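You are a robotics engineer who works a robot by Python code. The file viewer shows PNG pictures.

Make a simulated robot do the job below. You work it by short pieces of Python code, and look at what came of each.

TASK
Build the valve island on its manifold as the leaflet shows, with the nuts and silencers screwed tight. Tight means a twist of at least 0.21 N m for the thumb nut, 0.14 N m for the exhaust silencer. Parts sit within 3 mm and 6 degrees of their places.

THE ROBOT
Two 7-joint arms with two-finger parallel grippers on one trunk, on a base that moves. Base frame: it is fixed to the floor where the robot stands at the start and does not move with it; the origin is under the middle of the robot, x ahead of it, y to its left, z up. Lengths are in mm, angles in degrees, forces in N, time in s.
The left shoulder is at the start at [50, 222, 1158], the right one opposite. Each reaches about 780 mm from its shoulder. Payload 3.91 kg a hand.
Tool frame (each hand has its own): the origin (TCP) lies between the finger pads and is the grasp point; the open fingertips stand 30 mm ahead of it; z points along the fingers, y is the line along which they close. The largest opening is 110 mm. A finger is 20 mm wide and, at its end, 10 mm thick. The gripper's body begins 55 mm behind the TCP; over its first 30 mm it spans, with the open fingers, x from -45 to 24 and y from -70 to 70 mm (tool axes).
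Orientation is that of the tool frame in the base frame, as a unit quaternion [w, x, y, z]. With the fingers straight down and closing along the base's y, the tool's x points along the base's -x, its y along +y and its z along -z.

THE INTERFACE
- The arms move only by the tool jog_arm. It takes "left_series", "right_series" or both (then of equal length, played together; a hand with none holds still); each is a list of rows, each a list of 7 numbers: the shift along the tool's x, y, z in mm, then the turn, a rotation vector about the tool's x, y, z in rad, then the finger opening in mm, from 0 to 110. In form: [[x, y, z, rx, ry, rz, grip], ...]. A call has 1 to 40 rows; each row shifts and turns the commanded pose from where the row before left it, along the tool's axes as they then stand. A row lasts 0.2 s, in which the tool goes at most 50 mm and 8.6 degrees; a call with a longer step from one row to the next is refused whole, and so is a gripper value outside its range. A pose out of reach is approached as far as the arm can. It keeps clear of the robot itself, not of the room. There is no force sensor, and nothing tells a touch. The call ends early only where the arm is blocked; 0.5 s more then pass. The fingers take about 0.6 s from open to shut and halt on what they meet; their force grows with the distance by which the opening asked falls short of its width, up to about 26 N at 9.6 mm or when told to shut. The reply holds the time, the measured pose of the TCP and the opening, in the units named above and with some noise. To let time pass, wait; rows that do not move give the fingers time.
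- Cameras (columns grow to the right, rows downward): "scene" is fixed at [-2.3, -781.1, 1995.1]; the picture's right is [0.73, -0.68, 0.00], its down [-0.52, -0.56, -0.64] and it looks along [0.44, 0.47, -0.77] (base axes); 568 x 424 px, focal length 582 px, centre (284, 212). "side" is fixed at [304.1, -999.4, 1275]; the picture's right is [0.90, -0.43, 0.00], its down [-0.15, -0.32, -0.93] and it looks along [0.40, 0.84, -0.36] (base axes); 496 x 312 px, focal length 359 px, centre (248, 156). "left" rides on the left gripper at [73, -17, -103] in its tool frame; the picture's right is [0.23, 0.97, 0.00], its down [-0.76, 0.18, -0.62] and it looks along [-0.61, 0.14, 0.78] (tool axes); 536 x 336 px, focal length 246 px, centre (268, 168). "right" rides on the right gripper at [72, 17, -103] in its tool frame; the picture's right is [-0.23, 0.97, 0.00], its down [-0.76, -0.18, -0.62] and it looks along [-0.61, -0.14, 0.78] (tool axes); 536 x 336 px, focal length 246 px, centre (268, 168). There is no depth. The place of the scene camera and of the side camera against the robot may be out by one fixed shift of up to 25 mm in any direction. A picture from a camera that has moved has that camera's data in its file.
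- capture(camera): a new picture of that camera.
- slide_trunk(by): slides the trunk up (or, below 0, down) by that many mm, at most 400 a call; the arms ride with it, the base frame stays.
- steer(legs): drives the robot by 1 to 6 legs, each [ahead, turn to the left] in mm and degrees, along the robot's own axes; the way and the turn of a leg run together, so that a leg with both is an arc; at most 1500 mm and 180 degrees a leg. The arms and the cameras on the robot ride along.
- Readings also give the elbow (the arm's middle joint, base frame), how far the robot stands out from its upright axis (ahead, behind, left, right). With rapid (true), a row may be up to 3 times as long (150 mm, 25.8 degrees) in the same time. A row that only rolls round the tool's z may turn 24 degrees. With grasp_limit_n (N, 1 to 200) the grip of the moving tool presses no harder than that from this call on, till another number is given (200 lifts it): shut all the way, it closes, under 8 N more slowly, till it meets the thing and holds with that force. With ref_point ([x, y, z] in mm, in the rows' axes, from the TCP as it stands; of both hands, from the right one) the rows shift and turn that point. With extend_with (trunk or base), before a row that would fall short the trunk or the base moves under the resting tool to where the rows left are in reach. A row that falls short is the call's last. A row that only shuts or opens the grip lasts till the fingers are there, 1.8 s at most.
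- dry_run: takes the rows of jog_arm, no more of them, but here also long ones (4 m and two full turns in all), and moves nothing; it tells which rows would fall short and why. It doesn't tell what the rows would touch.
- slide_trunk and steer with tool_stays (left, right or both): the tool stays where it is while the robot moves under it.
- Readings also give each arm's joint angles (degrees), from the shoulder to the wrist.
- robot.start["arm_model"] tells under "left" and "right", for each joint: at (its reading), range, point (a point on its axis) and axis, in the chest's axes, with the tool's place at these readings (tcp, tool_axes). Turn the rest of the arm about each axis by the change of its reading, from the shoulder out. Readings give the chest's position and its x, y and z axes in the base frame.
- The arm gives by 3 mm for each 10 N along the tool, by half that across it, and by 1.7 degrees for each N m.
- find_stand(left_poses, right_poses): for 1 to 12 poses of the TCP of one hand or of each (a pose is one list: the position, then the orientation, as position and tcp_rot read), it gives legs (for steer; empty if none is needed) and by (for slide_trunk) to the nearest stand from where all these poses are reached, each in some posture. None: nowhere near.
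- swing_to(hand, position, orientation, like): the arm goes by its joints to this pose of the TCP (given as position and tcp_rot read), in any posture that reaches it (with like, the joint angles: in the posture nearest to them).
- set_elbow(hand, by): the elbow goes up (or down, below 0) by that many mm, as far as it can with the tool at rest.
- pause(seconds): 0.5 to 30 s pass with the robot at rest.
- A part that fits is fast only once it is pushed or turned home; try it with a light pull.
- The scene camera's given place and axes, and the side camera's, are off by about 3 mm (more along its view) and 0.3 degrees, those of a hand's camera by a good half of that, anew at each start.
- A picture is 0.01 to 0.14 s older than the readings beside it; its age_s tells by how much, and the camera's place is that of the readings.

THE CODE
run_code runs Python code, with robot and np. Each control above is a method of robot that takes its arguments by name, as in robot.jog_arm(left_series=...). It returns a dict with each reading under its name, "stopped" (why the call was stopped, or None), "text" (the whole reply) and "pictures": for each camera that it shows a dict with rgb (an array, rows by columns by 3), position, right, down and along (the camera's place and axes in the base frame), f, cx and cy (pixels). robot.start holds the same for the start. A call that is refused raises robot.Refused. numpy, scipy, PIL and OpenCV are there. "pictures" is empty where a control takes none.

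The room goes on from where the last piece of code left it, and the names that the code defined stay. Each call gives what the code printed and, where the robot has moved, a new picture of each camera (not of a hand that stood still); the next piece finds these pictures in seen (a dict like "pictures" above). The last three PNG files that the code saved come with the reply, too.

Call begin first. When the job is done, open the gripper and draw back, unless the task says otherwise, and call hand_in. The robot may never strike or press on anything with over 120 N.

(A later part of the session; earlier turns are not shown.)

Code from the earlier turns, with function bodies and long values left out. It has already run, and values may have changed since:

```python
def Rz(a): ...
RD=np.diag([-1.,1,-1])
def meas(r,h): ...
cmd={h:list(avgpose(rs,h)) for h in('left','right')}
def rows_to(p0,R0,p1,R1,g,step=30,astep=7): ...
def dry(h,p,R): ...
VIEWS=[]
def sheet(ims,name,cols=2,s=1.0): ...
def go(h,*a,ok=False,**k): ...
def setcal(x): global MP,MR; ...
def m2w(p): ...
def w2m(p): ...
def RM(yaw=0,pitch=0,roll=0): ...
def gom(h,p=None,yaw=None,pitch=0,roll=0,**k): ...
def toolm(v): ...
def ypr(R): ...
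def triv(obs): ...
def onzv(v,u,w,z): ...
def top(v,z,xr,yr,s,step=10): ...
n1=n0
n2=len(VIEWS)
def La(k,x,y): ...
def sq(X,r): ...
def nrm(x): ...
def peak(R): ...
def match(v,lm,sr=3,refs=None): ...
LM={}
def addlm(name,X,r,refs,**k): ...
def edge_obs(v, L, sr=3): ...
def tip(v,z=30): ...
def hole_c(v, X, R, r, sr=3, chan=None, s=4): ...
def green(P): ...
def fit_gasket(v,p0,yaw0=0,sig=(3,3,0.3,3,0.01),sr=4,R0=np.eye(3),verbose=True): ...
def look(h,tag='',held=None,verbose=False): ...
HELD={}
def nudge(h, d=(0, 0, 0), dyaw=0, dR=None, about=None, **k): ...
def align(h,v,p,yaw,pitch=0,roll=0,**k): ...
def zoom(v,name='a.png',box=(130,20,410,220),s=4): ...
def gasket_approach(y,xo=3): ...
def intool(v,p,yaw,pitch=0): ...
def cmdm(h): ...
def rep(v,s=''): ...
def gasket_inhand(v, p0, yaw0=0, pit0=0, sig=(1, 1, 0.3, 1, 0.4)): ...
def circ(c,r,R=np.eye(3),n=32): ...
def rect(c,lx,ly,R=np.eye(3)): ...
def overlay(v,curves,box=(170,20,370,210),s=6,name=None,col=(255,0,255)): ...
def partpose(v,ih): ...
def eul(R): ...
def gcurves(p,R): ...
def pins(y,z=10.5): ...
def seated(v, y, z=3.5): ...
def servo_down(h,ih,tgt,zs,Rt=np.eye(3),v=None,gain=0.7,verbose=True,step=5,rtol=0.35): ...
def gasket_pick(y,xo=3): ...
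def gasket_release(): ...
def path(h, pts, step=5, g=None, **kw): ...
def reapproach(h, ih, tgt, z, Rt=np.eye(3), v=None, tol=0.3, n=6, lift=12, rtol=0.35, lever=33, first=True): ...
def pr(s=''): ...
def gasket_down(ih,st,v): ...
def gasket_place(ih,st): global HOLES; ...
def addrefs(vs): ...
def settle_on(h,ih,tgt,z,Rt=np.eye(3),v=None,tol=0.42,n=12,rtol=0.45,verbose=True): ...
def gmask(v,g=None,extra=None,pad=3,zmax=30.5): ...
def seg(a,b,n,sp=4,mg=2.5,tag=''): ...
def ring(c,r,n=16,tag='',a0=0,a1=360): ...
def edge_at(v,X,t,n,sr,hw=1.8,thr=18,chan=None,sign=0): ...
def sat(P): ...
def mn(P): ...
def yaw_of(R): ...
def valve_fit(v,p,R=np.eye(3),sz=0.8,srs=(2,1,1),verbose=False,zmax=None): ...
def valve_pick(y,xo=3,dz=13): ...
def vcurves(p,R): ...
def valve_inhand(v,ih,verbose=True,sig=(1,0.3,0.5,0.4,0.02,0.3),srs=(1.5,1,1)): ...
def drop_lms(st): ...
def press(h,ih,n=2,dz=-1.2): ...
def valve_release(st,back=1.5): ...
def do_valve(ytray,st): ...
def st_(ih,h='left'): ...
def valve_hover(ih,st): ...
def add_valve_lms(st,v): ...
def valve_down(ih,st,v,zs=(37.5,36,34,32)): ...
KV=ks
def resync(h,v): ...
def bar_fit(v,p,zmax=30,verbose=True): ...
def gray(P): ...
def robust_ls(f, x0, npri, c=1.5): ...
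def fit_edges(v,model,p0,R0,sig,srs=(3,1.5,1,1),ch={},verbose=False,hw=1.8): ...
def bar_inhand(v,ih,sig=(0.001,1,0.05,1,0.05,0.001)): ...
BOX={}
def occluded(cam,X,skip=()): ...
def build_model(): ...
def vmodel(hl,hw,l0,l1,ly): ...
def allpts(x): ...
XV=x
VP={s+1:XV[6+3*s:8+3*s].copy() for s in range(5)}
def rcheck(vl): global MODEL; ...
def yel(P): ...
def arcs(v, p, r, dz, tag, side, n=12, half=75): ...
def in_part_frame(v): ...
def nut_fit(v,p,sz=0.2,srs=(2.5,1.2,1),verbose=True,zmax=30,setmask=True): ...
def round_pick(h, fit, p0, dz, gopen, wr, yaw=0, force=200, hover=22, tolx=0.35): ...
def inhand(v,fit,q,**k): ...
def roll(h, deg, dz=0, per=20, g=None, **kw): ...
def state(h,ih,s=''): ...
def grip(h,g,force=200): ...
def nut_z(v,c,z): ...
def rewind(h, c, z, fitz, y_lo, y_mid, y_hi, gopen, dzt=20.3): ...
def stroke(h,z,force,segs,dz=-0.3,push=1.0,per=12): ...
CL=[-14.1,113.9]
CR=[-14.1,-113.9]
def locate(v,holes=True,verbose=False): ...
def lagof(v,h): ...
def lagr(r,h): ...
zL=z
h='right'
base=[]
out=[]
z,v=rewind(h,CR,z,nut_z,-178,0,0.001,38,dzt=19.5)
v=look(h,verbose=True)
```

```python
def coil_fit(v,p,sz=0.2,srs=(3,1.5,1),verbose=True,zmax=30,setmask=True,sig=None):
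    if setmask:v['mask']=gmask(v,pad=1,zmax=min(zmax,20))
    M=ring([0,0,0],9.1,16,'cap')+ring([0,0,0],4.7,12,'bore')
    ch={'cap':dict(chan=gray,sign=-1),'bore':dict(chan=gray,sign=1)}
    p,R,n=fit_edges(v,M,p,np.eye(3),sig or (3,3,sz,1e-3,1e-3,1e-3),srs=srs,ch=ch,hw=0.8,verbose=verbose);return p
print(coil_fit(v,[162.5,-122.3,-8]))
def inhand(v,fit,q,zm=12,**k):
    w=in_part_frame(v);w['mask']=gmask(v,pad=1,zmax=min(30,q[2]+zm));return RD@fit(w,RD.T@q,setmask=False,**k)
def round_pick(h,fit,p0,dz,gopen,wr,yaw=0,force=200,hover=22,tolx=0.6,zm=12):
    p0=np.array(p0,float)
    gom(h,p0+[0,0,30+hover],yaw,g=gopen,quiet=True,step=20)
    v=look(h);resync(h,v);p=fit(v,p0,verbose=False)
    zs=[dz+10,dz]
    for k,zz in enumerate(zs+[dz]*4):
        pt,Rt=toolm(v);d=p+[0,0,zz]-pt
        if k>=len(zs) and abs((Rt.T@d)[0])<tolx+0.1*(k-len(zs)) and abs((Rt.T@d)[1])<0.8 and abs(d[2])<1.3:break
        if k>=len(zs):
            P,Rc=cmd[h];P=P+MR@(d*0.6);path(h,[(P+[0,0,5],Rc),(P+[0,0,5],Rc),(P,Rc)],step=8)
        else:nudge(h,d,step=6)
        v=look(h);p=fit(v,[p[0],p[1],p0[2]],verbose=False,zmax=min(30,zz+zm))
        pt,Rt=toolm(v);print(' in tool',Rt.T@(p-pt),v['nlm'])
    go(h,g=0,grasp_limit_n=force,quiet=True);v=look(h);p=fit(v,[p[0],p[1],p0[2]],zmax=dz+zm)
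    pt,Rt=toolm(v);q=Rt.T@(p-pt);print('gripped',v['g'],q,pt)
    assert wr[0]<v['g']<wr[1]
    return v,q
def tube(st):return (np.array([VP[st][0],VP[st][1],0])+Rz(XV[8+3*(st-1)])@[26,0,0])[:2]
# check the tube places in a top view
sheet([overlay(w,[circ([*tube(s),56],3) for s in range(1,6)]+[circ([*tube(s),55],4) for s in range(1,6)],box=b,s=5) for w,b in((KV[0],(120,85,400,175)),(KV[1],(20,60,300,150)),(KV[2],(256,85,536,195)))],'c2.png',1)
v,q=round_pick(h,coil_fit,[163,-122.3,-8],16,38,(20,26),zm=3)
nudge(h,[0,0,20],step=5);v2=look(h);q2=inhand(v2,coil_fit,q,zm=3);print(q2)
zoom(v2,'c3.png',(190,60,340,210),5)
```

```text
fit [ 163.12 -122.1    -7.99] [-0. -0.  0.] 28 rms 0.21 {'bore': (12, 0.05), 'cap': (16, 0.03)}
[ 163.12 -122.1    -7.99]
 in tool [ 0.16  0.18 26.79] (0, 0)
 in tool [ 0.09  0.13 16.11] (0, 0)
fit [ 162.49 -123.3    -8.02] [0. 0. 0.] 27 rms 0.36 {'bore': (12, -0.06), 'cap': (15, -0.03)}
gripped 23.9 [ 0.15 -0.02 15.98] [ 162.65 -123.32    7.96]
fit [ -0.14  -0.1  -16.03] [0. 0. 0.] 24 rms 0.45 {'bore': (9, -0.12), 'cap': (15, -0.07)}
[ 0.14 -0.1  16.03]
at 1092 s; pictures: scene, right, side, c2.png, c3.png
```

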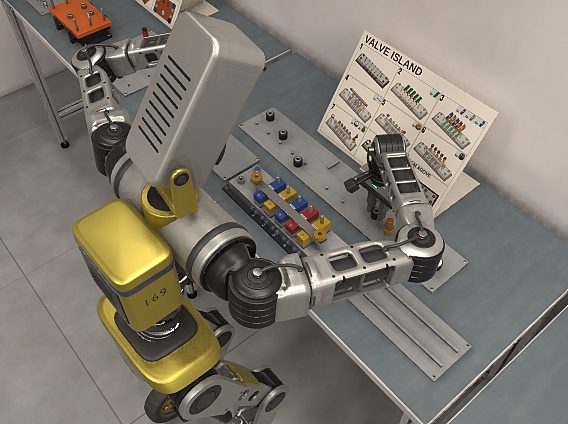

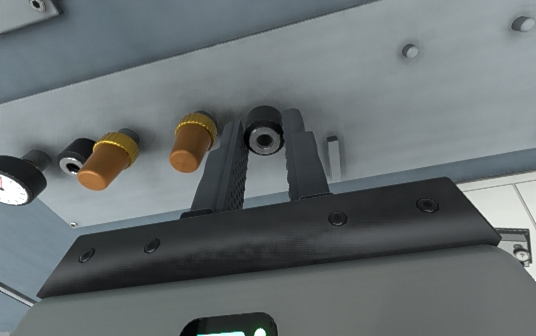

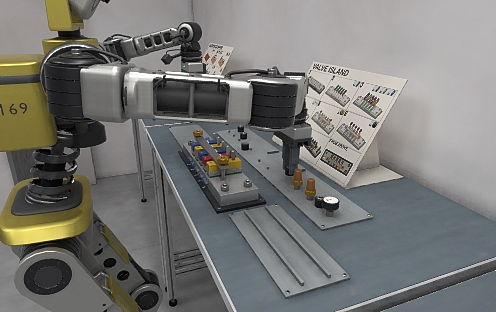

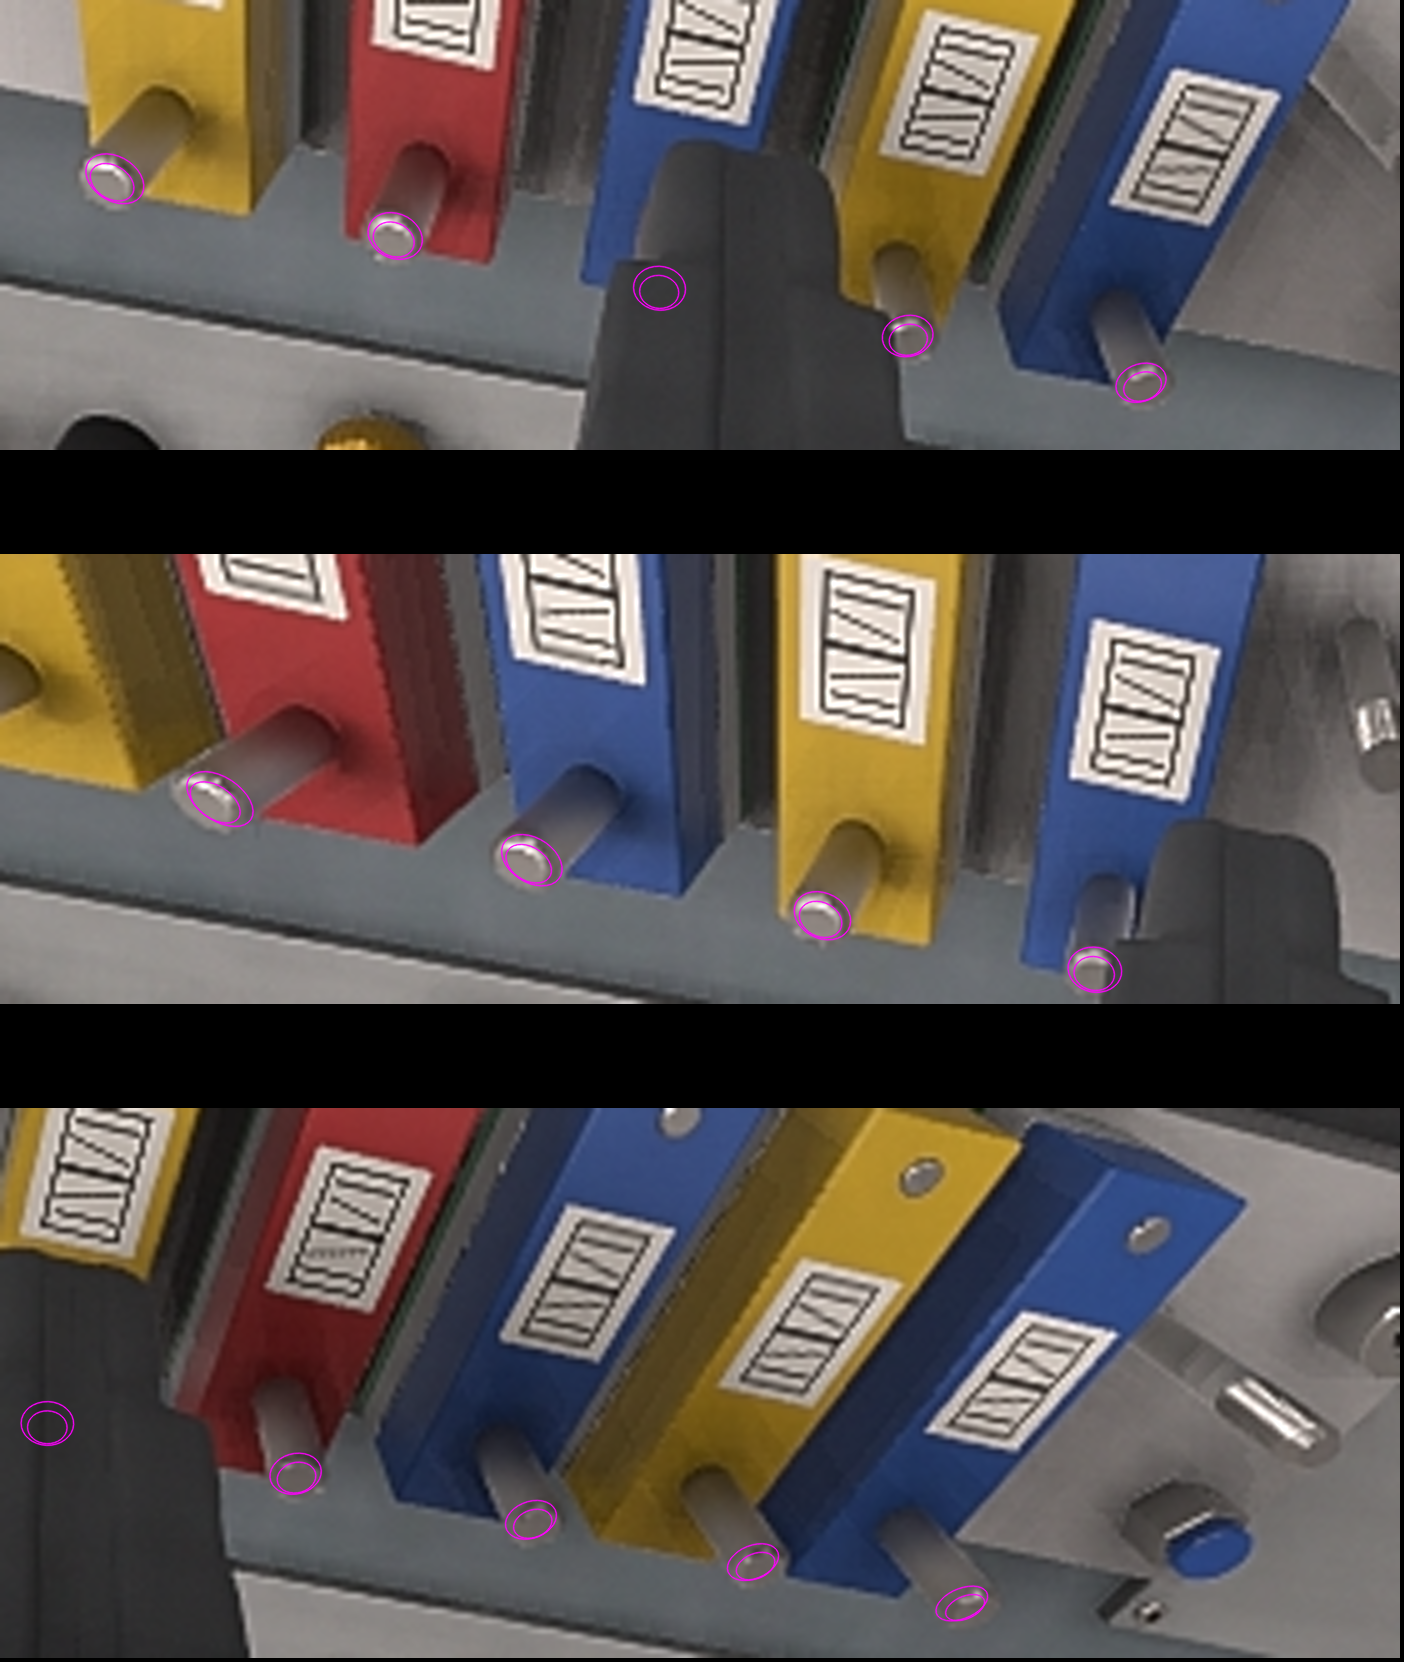

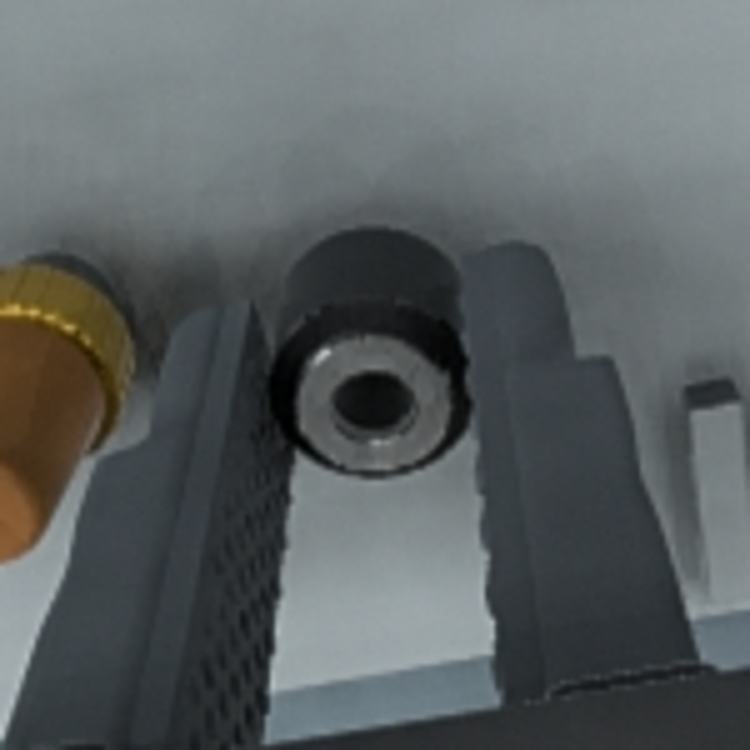

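```python
for st,(x,y) in VP.items():BOX['t%d'%st]=([x+21.5,y-4.5,34],[x+30.5,y+4.5,58.3])
def coil_hover(h,ih,st):
    c=tube(st);HELD[h]=[((-12.5,12.5),(-12.5,12.5),(ih[0][2]-0.5,ih[0][2]+22.5))]
    P=cmdm(h)[0];gom(h,[P[0],P[1],125],0,quiet=True)
    gom(h,[c[0],c[1],125],0,quiet=True);v=look(h);resync(h,v)
    gom(h,[c[0],c[1],ih[0][2]+86],0,quiet=True,step=8)
    return settle_on(h,ih,c,83,tol=0.4)
def lower(h,ih,v,zs,fit,lagmax=1.8,zm=3):
    p,R=partpose(v,ih);z0=cmdm(h)[0][2]-p[2]
    for z in zs:
        nudge(h,[0,0,z-(cmdm(h)[0][2]-z0)],step=2.5);v=look(h);p,R=partpose(v,ih)
        try:q=inhand(v,fit,ih[0],verbose=False,zm=zm,sig=(0.2,0.2,2,1e-3,1e-3,1e-3))-ih[0]
        except Exception as e:q=np.zeros(3)+np.nan
        print(z,p,eul(R),v['nlm'],v['g'],'slip',q)
        if p[2]-z>lagmax:return v,False
    return v,True
ihc=((q+q2)/2,RD.copy())
v=coil_hover(h,ihc,4)
v,ok=lower(h,ihc,v,(80,78,76,72,68,64,61,58,56,54),coil_fit)
zoom(v,'c3.png',(130,30,400,210),4)
```

```text
appr 0 err [ 0.73 -0.93  3.68] [-0.24  0.17 -0.03] (6, 127)
 appr 1 err [-0.2  -1.33 -0.04] [-0.23  0.21 -0.  ] (5, 128)
 appr 2 err [ 0.24 -0.45  0.09] [-0.23  0.2  -0.01] (5, 128)
 appr 3 err [ 0.12  0.52 -0.56] [-0.24  0.21 -0.02] (5, 127)
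 appr 4 err [ 0.72  0.78 -0.3 ] [-0.23  0.21  0.  ] (5, 128)
 appr 5 err [ 0.28  0.04 -0.89] [-0.25  0.22 -0.  ] (5, 127)
 appr 6 err [ 0.41 -0.06 -0.45] [-0.24  0.21 -0.01] (5, 127)
80 [ 26.08 -39.87  80.37] [-0.25  0.22 -0.03] (4, 126) 23.9 slip [-0.02 -0.03 -0.1 ]
78 [ 26.02 -39.77  78.44] [-0.24  0.22  0.02] (5, 126) 23.9 slip [-0.   -0.02 -0.11]
76 [ 25.36 -39.71  77.68] [-0.24  0.24  0.11] (5, 125) 23.9 slip [-0.   -0.02 -0.12]
72 [ 25.16 -39.77  71.96] [-0.2   0.21  0.23] (5, 125) 23.9 slip [-0.02 -0.01 -0.07]
68 [ 25.1  -40.09  68.46] [-0.21  0.32  0.15] (5, 122) 23.9 slip [-0.02 -0.01 -0.11]
64 [ 25.04 -40.15  65.34] [-0.22  0.32  0.1 ] (5, 121) 23.9 slip [-0.02  0.01 -0.09]
61 [ 25.05 -40.15  62.24] [-0.2   0.32  0.09] (5, 120) 23.9 slip [-0.01  0.01 -0.07]
58 [ 25.08 -40.11  59.22] [-0.21  0.32  0.1 ] (5, 119) 23.9 slip [ 0.    0.02 -0.09]
56 [ 25.19 -39.9   57.27] [-0.19  0.21  0.22] (5, 120) 23.9 slip [ 0.05 -0.02 -0.04]
54 [ 24.79 -39.82  56.1 ] [-0.22  0.26  0.04] (5, 118) 23.9 slip [ 0.07 -0.03  0.  ]
at 1117 s; pictures: scene, right, side, c3.png
```

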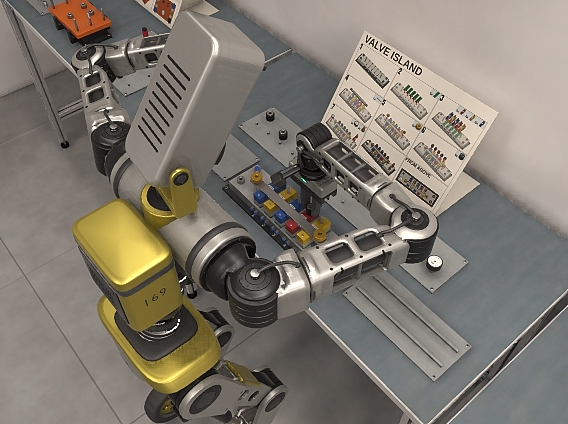

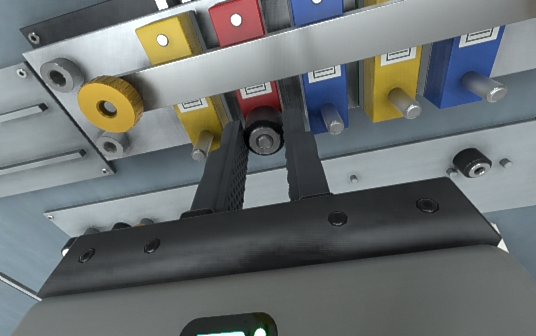

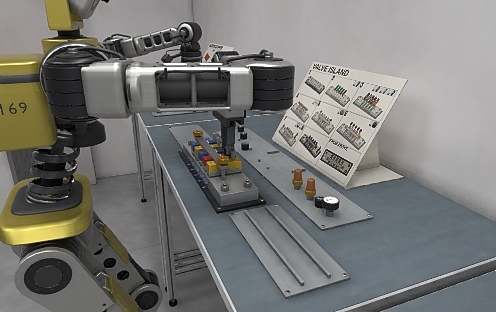

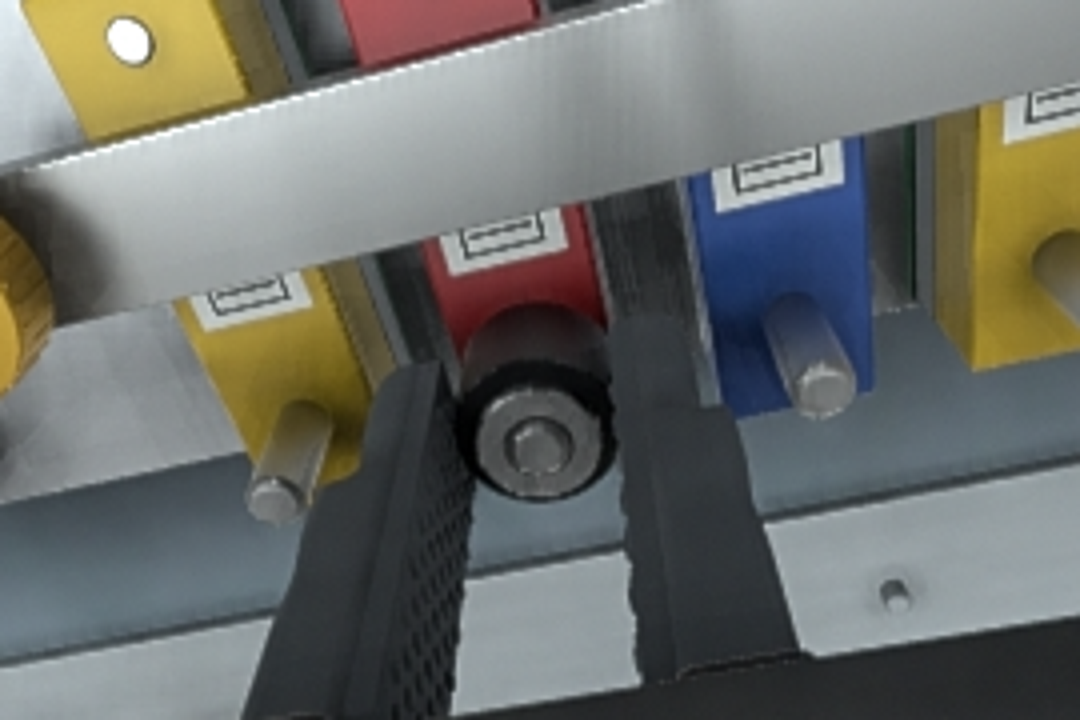

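```python
def pz(h,ih,s=''):
    v=look(h);p,R=partpose(v,ih);print(s,p,'cmd',w2m(cmd[h][0]+cmd[h][1]@ih[0]),v['g']);return v,p
for dz in(-1.5,-1.5,2.5,2.5,1.2,1.2):
    nudge(h,[0,0,dz]);v,p=pz(h,ihc,str(dz))
```

```text
-1.5 [ 24.82 -39.84  56.11] cmd [ 24.46 -38.35  52.87] 23.9
-1.5 [ 24.83 -39.81  56.07] cmd [ 24.46 -38.35  51.37] 23.9
2.5 [ 24.87 -39.8   56.09] cmd [ 24.46 -38.35  53.87] 23.9
2.5 [ 24.88 -39.85  56.09] cmd [ 24.46 -38.35  56.37] 23.9
1.2 [ 24.89 -39.82  56.09] cmd [ 24.46 -38.35  57.57] 23.9
1.2 [ 24.92 -39.82  56.1 ] cmd [ 24.46 -38.35  58.77] 23.9
at 1122 s; pictures: scene, side
```

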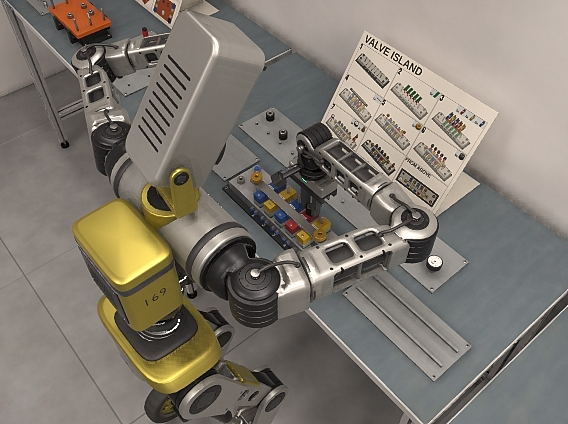

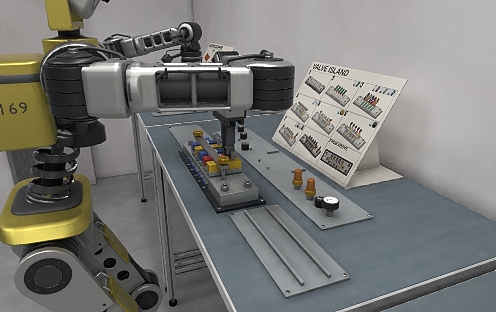

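```python
def tube(st):return (np.array([VP[st][0],VP[st][1],0])+Rz(XV[8+3*(st-1)])@[25.25,0,0])[:2]
def coil_release(h,st,dz):
    nudge(h,[0,0,dz]);grip(h,30);HELD[h]=None;nudge(h,[0,0,24],step=6)
    c=tube(st);BOX['c%d'%st]=([c[0]-12.3,c[1]-12.3,34],[c[0]+12.3,c[1]+12.3,56])
    v=look(h);resync(h,v);p=coil_fit(v,[c[0],c[1],56],sig=(0.1,0.5,2,1e-3,1e-3,1e-3),srs=(2,1,1));print('coil',st,p)
    P=cmdm(h)[0];gom(h,[P[0],P[1],128],0,quiet=True);return v
coil_release(h,4,-2.6)
def do_coil(h,p0,st,yaw=0,gopen=38):
    gom(h,[p0[0],p0[1],128],yaw,g=gopen,quiet=True)
    v,q=round_pick(h,coil_fit,[p0[0],p0[1],-8],16,gopen,(20,26),zm=3,yaw=yaw,hover=22)
    nudge(h,[0,0,20],step=5);v2=look(h);q2=inhand(v2,coil_fit,q,zm=3);assert np.linalg.norm(q2-q)<1
    ih=((q+q2)/2,RD.copy());nudge(h,[0,0,60])
    v=coil_hover(h,ih,st)
    v,ok=lower(h,ih,v,(80,77.5,75,70,64,59,56,53.5),coil_fit,lagmax=2.4)
    p,R=partpose(v,ih);assert abs(p[2]-56.1)<1.6,'not down'
    off=cmdm(h)[0][2]-ih[0][2]-p[2];nudge(h,[0,0,-4.7-off]);v,p1=pz(h,ih,'push')
    nudge(h,[0,0,4.7]);nudge(h,[0,0,2.2]);v,p2=pz(h,ih,'pull')
    assert abs(p2[2]-p1[2])<0.4,'loose'
    return coil_release(h,st,-2.2)
# clearances at coil A: silencer at y=-229.5 (r 12.5), gauge at y=-310 (r 17.5)
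print('gap to silencer',266.4-229.5-12.5-(16+10.5),'gap to gauge',309.9-266.4-17.5-(16+10.5))
```

```text
fit [ 24.88 -39.79  55.9 ] [-0. -0. -0.] 27 rms 0.61 {'bore': (11, 0.48), 'cap': (16, 0.05)}
coil 4 [ 24.88 -39.79  55.9 ]
gap to silencer -2.1000000000000227 gap to gauge -0.5
at 1126 s; pictures: scene, right, side
```

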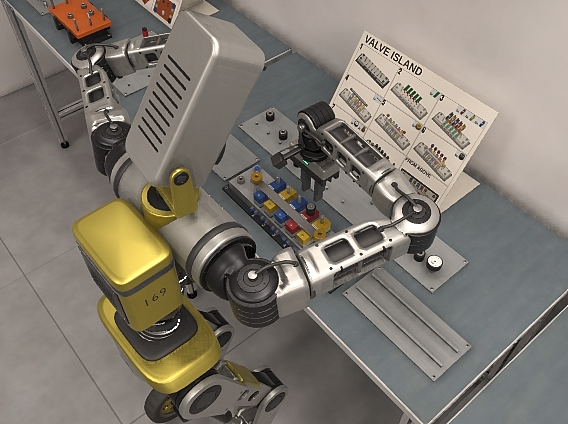

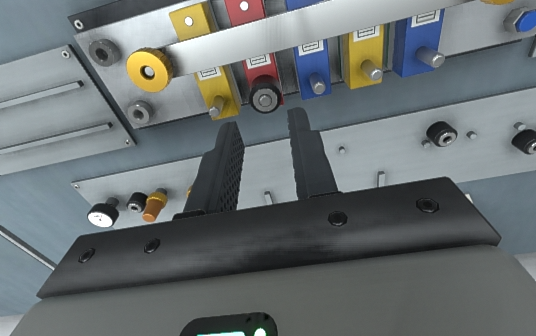

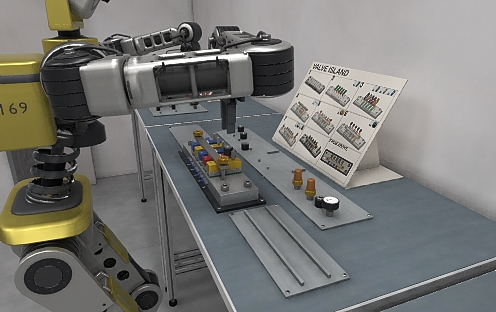

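```python
v=do_coil('right',[163.5,-266.4],5,yaw=-90,gopen=40)
zoom(v,'c3.png',(100,10,436,200),3.5)
```

```text
in tool [ 1.29 -0.23 26.86] (0, 0)
 in tool [-0.29  0.44 16.24] (0, 0)
fit [ 163.72 -265.78   -8.1 ] [-0.  0. -0.] 26 rms 0.38 {'bore': (12, 0.14), 'cap': (14, -0.28)}
gripped 23.9 [-0.34 -0.17 16.15] [ 163.92 -265.47    8.06]
fit [  0.38  -0.16 -16.24] [-0.  0.  0.] 26 rms 0.39 {'bore': (12, 0.17), 'cap': (14, -0.28)}
 appr 0 err [ 0.44 -0.53  2.04] [-0.16  0.05  0.24] (7, 99)
 appr 1 err [-0.26  0.06  0.17] [-0.18  0.05  0.19] (7, 101)
80 [ 24.38 -79.85  79.26] [-0.17  0.08  0.23] (7, 100) 23.9 slip [-0.02  0.04  0.2 ]
77.5 [ 24.5  -79.88  76.58] [-0.18  0.06  0.21] (7, 98) 23.9 slip [-0.01  0.05  0.2 ]
75 [ 24.61 -79.81  73.89] [-0.17  0.05  0.23] (7, 98) 23.9 slip [-0.01  0.05  0.21]
70 [ 24.57 -79.74  69.03] [-0.17  0.04  0.24] (7, 91) 23.9 slip [-0.02  0.02  0.24]
64 [ 24.34 -80.07  63.27] [-0.18  0.08  0.22] (6, 94) 23.9 slip [-0.    0.04  0.27]
59 [ 24.65 -79.56  58.39] [-0.16 -0.01  0.25] (6, 92) 23.9 slip [ 0.01 -0.    0.23]
56 [ 24.4  -79.86  56.2 ] [-0.23 -0.08  0.11] (6, 90) 23.9 slip [ 0.05 -0.04  0.3 ]
53.5 [ 24.45 -79.86  56.18] [-0.19 -0.04  0.16] (6, 90) 23.9 slip [ 0.05 -0.03  0.29]
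push [ 24.43 -79.86  56.19] cmd [ 24.51 -79.45  51.48] 23.9
pull [ 24.43 -79.84  56.2 ] cmd [ 24.51 -79.45  58.38] 23.9
fit [ 24.55 -79.74  55.76] [-0. -0. -0.] 26 rms 0.57 {'bore': (10, 0.46), 'cap': (16, 0.09)}
coil 5 [ 24.55 -79.74  55.76]
at 1161 s; pictures: scene, right, side, c3.png
```

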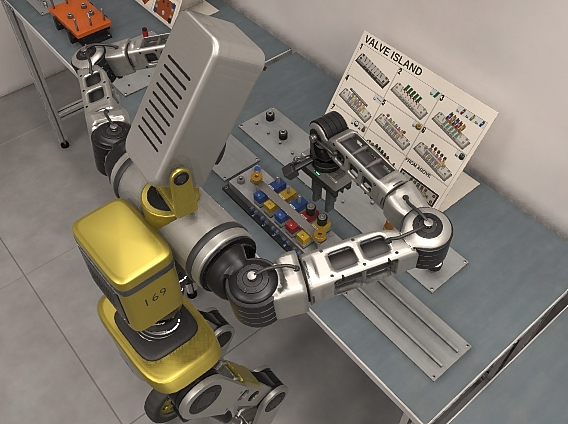

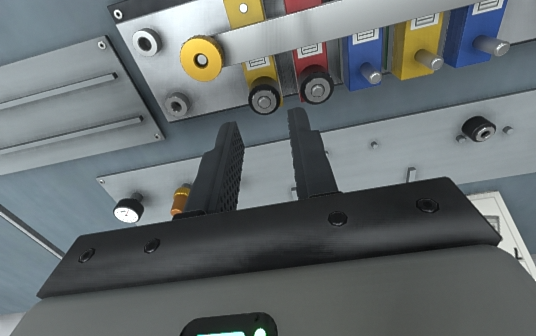

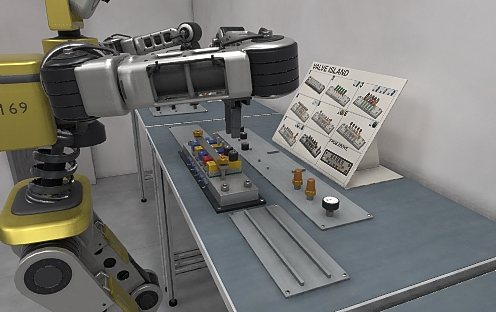

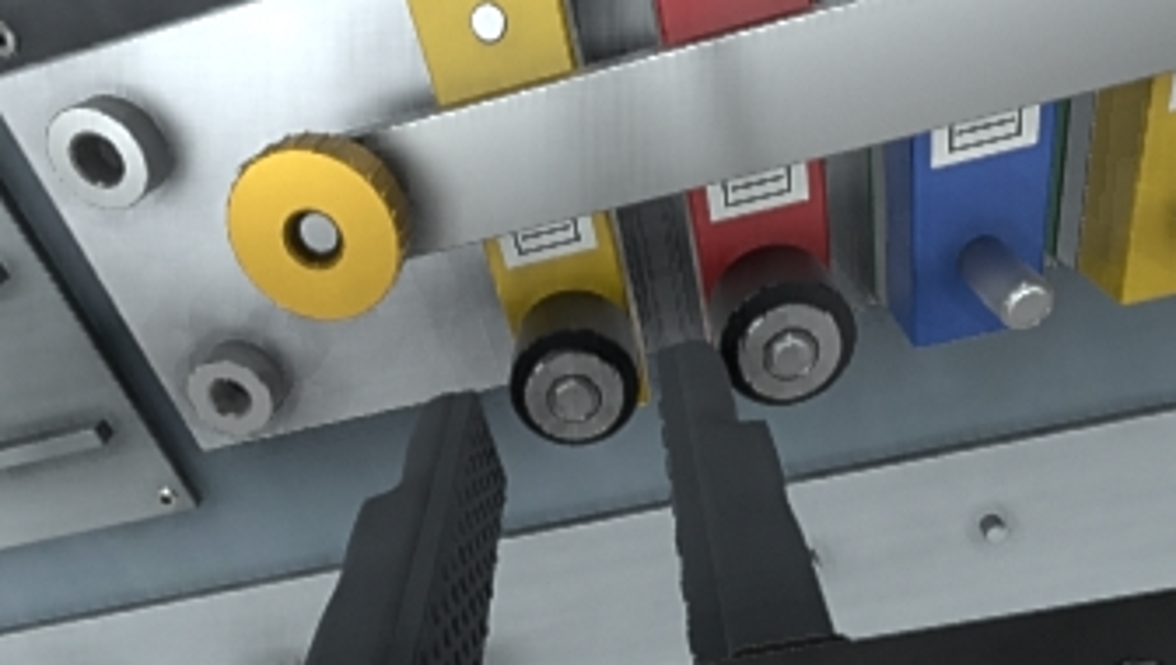

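```python
gom('right',[30,-300,135],0,quiet=True)
h='left';v=do_coil('left',[144.8,143.9],3)
zoom(v,'c3.png',(100,10,436,200),3.5)
dry('left',m2w([205,337,128]),RM(20))
```

```text
in tool [-0.04 -0.41 26.86] (4, 0)
 in tool [-0.49 -0.17 16.33] (4, 0)
fit [145.49 144.15  -7.99] [-0. -0. -0.] 28 rms 0.27 {'bore': (12, 0.03), 'cap': (16, 0.02)}
gripped 23.9 [-0.64 -0.1  16.64] [144.81 144.28   8.65]
fit [  0.62  -0.1  -16.66] [-0. -0. -0.] 28 rms 0.37 {'bore': (12, 0.01), 'cap': (16, -0.01)}
 appr 0 err [ 1.73 -0.33  1.94] [ 0.12 -0.1  -0.22] (8, 115)
 appr 1 err [0.56 0.55 0.58] [ 0.12 -0.11 -0.22] (7, 116)
 appr 2 err [ 0.03 -0.2  -0.33] [ 0.11 -0.13 -0.2 ] (9, 116)
80 [25.09  0.26 80.4 ] [ 0.12 -0.13 -0.21] (9, 115) 23.9 slip [-0.01 -0.02 -0.07]
77.5 [25.18  0.27 77.18] [ 0.12 -0.12 -0.18] (7, 112) 23.9 slip [ 0.   -0.01 -0.08]
75 [25.17  0.37 74.98] [ 0.14 -0.12 -0.21] (7, 110) 23.9 slip [-0.01 -0.01 -0.07]
70 [25.16  0.26 70.74] [ 0.11 -0.14 -0.16] (4, 109) 23.9 slip [-0.01 -0.01 -0.08]
64 [25.34  0.31 64.89] [ 0.13 -0.12 -0.15] (4, 108) 23.9 slip [-0.   -0.01 -0.09]
59 [25.06 -0.02 59.31] [ 0.13 -0.06 -0.19] (3, 109) 23.9 slip [ 0.04  0.   -0.06]
56 [25.01  0.05 56.82] [ 0.09 -0.14 -0.15] (3, 107) 23.9 slip [ 0.06 -0.04 -0.15]
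53.5 [25.21  0.41 55.33] [ 0.1  -0.1  -0.15] (3, 107) 23.9 slip [ 0.06 -0.02 -0.11]
push [25.21  0.41 55.3 ] cmd [23.52  0.3  50.63] 23.9
pull [25.2   0.36 55.34] cmd [23.52  0.3  57.53] 23.9
fit [24.95  0.37 55.73] [-0.  0. -0.] 27 rms 0.59 {'bore': (11, 0.48), 'cap': (16, -0.0)}
coil 3 [24.95  0.37 55.73]
every row is in reach
at 1196 s; pictures: scene, right, left, side, c3.png
```

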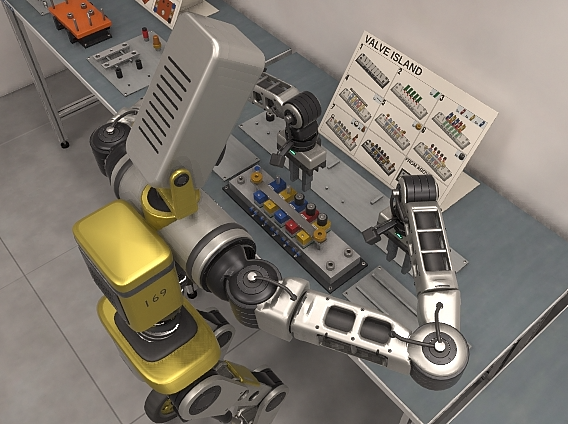

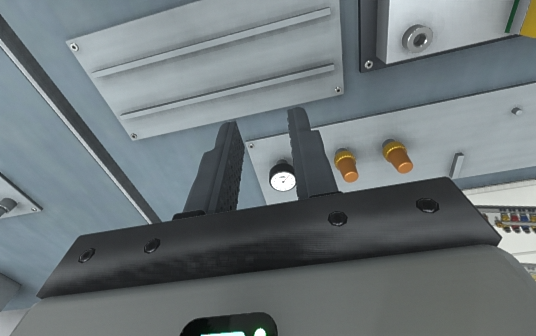

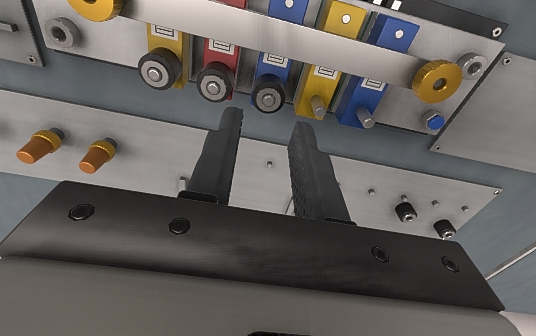

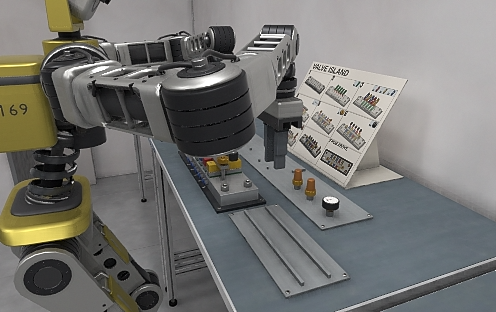

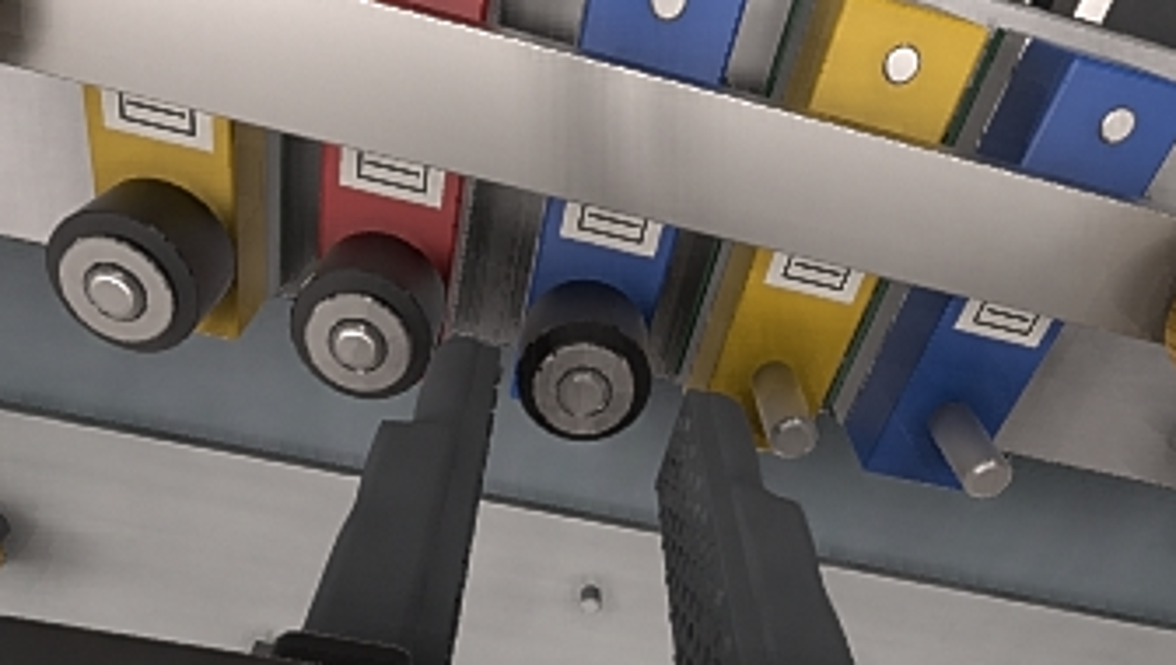

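```python
gom(h,[160,280,128],0,g=38,quiet=True);gom(h,[170,285,90],0,quiet=True);v=look(h,verbose=True)
print(onzv(*La(3,1323,574),-8),onzv(*La(4,697,1001),-8),onzv(*La(7,1578,1297),-8))
sheet([top(v,-8,(160,230),(225,360),8,10)],'c4.png',1)
```

```text
loc (0, 0) [0. 0. 0. 0. 0. 0.] {} {}
[180.74 249.06  -8.  ] [198.92 328.03  -8.  ] [200.05 332.2   -8.  ]
at 1200 s; pictures: scene, left, side, c4.png
```

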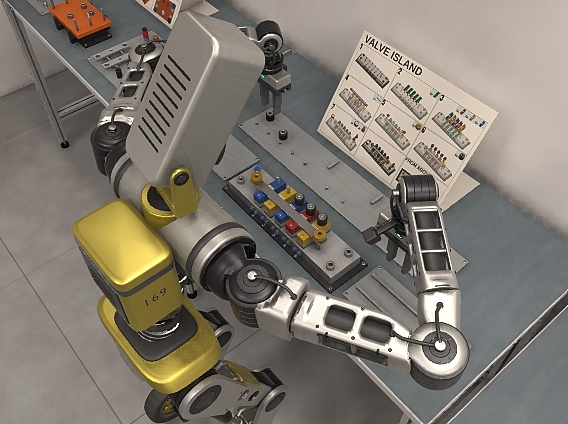

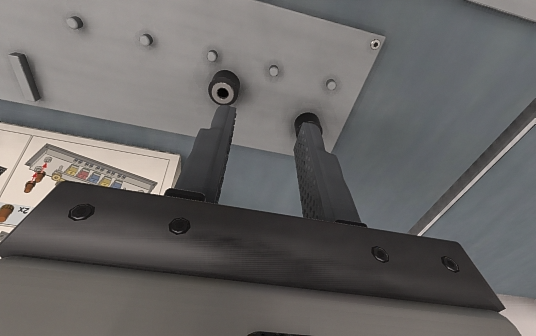

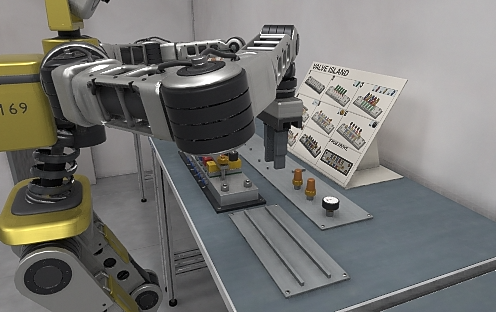

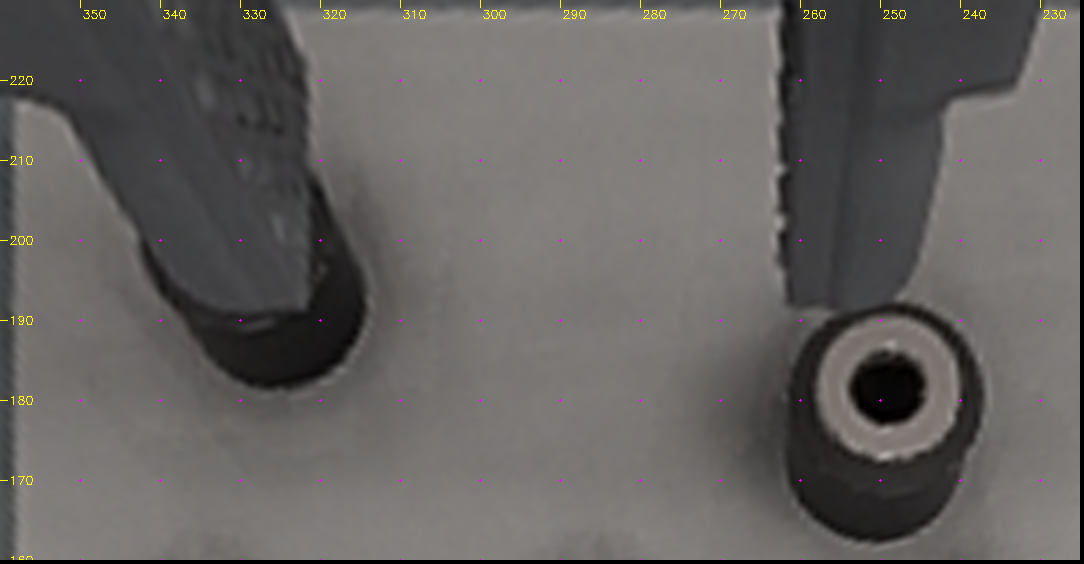

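```python
v=do_coil('left',[181.3,249.1],2)
v=do_coil('left',[202.3,331.4],1,yaw=20)
zoom(v,'c3.png',(60,10,436,200),3.5)
```

```text
in tool [-0.83 -0.73 26.32] (0, 0)
 in tool [ 0.51  0.15 16.04] (0, 0)
fit [181.27 249.75  -8.06] [-0. -0.  0.] 27 rms 0.26 {'bore': (12, -0.01), 'cap': (15, -0.06)}
gripped 23.6 [ 0.53 -0.25 15.9 ] [181.75 250.04   7.85]
fit [ -0.45  -0.3  -15.98] [-0. -0.  0.] 27 rms 0.52 {'bore': (12, -0.01), 'cap': (15, -0.06)}
 appr 0 err [-0.09  0.53  3.53] [ 0.16 -0.02 -0.34] (9, 90)
 appr 1 err [ 0.66 -0.06 -0.6 ] [ 0.15 -0.03 -0.34] (8, 87)
 appr 2 err [ 0.4   0.24 -0.1 ] [ 0.16 -0.02 -0.29] (9, 86)
 appr 3 err [ 0.46  0.08 -0.61] [ 0.18 -0.01 -0.3 ] (7, 86)
80 [24.52 41.18 80.22] [ 0.15 -0.04 -0.28] (8, 87) 23.6 slip [-0.09 -0.01  0.09]
77.5 [24.47 40.7  78.24] [ 0.17 -0.12 -0.34] (8, 87) 23.6 slip [-0.09  0.    0.08]
75 [24.49 40.51 74.98] [ 0.17 -0.08 -0.31] (8, 86) 23.6 slip [-0.08 -0.    0.05]
70 [24.62 40.52 70.5 ] [ 0.15 -0.08 -0.2 ] (4, 84) 23.6 slip [-0.11 -0.02  0.09]
64 [24.55 40.43 63.76] [ 0.16 -0.1  -0.25] (4, 82) 23.6 slip [-0.1   0.    0.13]
59 [24.55 40.46 58.91] [ 0.15 -0.12 -0.23] (4, 82) 23.6 slip [-0.08 -0.04  0.09]
56 [24.55 40.57 56.67] [ 0.11 -0.2  -0.17] (5, 81) 23.6 slip [-0.03 -0.03  0.04]
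53.5 [24.59 40.43 56.36] [ 0.08 -0.16 -0.15] (5, 81) 23.6 slip [-0.04 -0.04  0.04]
push [24.62 40.41 56.35] cmd [23.82 39.5  51.66] 23.6
pull [24.41 40.31 56.61] cmd [23.82 39.5  58.56] 23.6
fit [24.75 40.26 56.01] [ 0.  0. -0.] 28 rms 0.64 {'bore': (12, 0.61), 'cap': (16, 0.04)}
coil 2 [24.75 40.26 56.01]
 in tool [ 1.69  2.23 25.98] (0, 0)
 in tool [ 0.3  -1.05 15.76] (0, 0)
 in tool [ 0.38 -0.79 15.59] (0, 0)
 in tool [ 0.37 -0.56 16.78] (0, 0)
fit [201.25 333.72  -8.15] [ 0. -0.  0.] 27 rms 0.39 {'bore': (12, -0.06), 'cap': (15, -0.07)}
gripped 23.4 [ 0.34 -0.31 16.78] [201.42 334.16   8.63]
fit [ -0.27  -0.34 -16.89] [-0. -0.  0.] 26 rms 0.41 {'bore': (12, -0.03), 'cap': (14, -0.1)}
 appr 0 err [ 0.45 -1.51  3.26] [ 0.13 -0.11 -0.13] (9, 63)
 appr 1 err [-0.17 -0.42 -0.62] [ 0.12 -0.1  -0.2 ] (8, 61)
 appr 2 err [ 0.44 -0.63 -0.1 ] [ 0.15 -0.09 -0.19] (8, 60)
 appr 3 err [-0.25  0.15 -0.28] [ 0.11 -0.12 -0.14] (9, 61)
80 [24.62 80.25 79.53] [ 0.14 -0.11 -0.21] (9, 58) 23.4 slip [-0.1   0.06  0.05]
77.5 [24.57 80.19 76.88] [ 0.13 -0.11 -0.11] (9, 57) 23.4 slip [-0.1   0.06  0.04]
75 [24.5  80.26 74.04] [ 0.14 -0.13 -0.18] (9, 58) 23.4 slip [-0.1   0.05  0.04]
70 [24.21 80.39 69.12] [ 0.11 -0.16 -0.07] (7, 58) 23.4 slip [-0.09  0.04  0.05]
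64 [24.54 79.79 63.64] [ 0.12 -0.1  -0.07] (7, 54) 23.4 slip [-0.12  0.03  0.11]
59 [24.7  79.91 58.72] [ 0.01 -0.08  0.11] (7, 54) 23.4 slip [-0.11  0.01  0.09]
56 [24.52 79.96 56.58] [-0.01 -0.1   0.13] (5, 53) 23.4 slip [-0.05 -0.03  0.04]
53.5 [24.51 79.97 56.58] [-0.01 -0.11  0.07] (5, 53) 23.4 slip [-0.04 -0.03  0.04]
push [24.47 79.94 56.54] cmd [24.11 81.93 51.88] 23.4
pull [24.37 79.93 56.73] cmd [24.11 81.93 58.78] 23.4
fit [24.88 80.15 55.65] [ 0.  0. -0.] 28 rms 0.64 {'bore': (12, 0.46), 'cap': (16, 0.06)}
coil 1 [24.88 80.15 55.65]
at 1273 s; pictures: scene, left, side, c3.png
```

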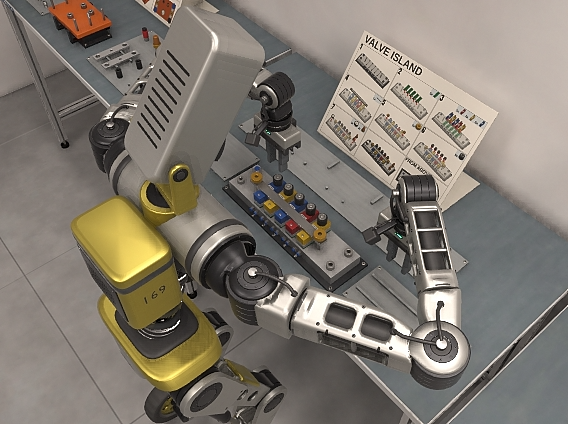

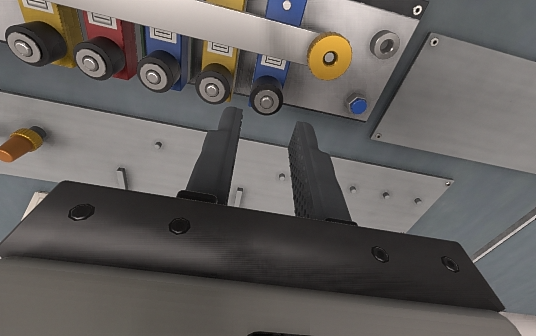

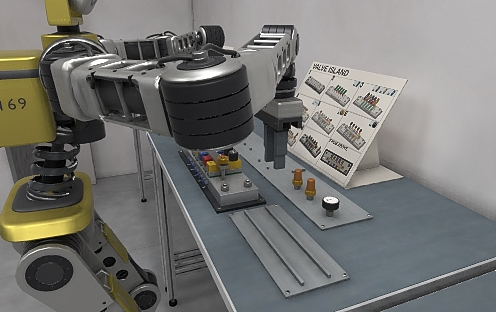

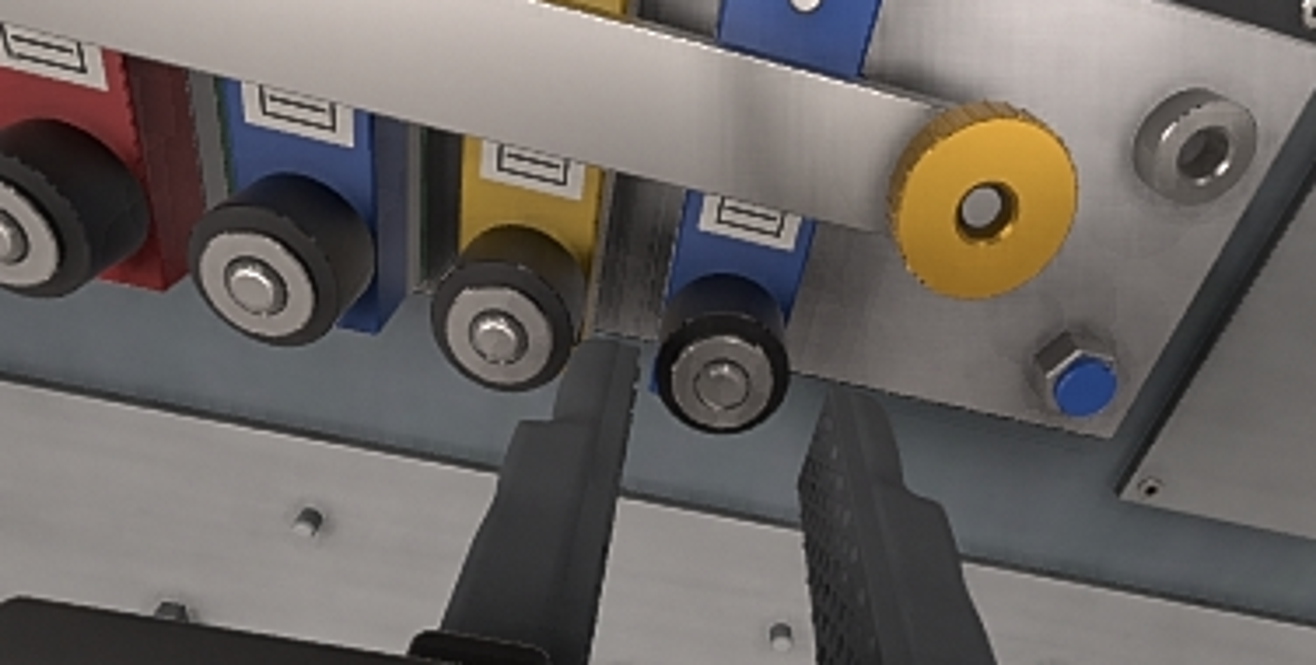

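```python
gom('left',[-15,160,110],0,quiet=True);gom('left',[-15,172,80],0,quiet=True);vgp=look('left',verbose=True)
gom('left',[0,200,135],0,quiet=True);gom('left',[30,430,150],0,quiet=True)
h='right';gom(h,[160,-310,130],0,g=52,quiet=True);gom(h,[160,-310,62],0,quiet=True,step=20);v=look(h,verbose=True)
vs=[w for w in VIEWS if w['hand']=='right' and w.get('loc') and np.linalg.norm(w['mp'][:2]-[-85,-150])<60];print(len(vs))
sheet([top(v,7,(135,185),(-335,-285),12,5),top(vgp,12,(-40,-10),(153,183),20,5),top(VIEWS[n2],12,(-43,-13),(-183,-153),20,5),top(VIEWS[n2],12,(13,43),(-183,-153),20,5),top(VIEWS[n1+2],12,(-43,-13),(-183,-153),20,5),top(KV[2],12,(13,43),(-183,-153),20,5)],'p1.png',3)
P0=cmd[h][0].copy()
rows=rows_to(P0,cmd[h][1],m2w([160,-310,140]),RM(),52,45,8)+rows_to(m2w([160,-310,140]),RM(),m2w([-24.5,168,140]),RM(),52,45,8)+rows_to(m2w([-24.5,168,140]),RM(),m2w([-24.5,168,50]),RM(),52,45,8)
print(robot.dry_run(right_series=rows)['text'])
```

```text
loc (2, 59) [ 0.48  0.15  0.86  0.17  0.01 -0.03] {'s_mnl': 0.13, 's_vnr': 0.06} {'l': (11, -0.05), 'lf': (8, 0.12), 'mf': (4, 0.14), 'mn': (18, -0.04), 'near': (8, 0.0), 'r': (10, -0.09)}
loc (0, 0) [0. 0. 0. 0. 0. 0.] {} {}
51
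every row is in reach
at 1282 s; pictures: scene, right, left, side, p1.png
```

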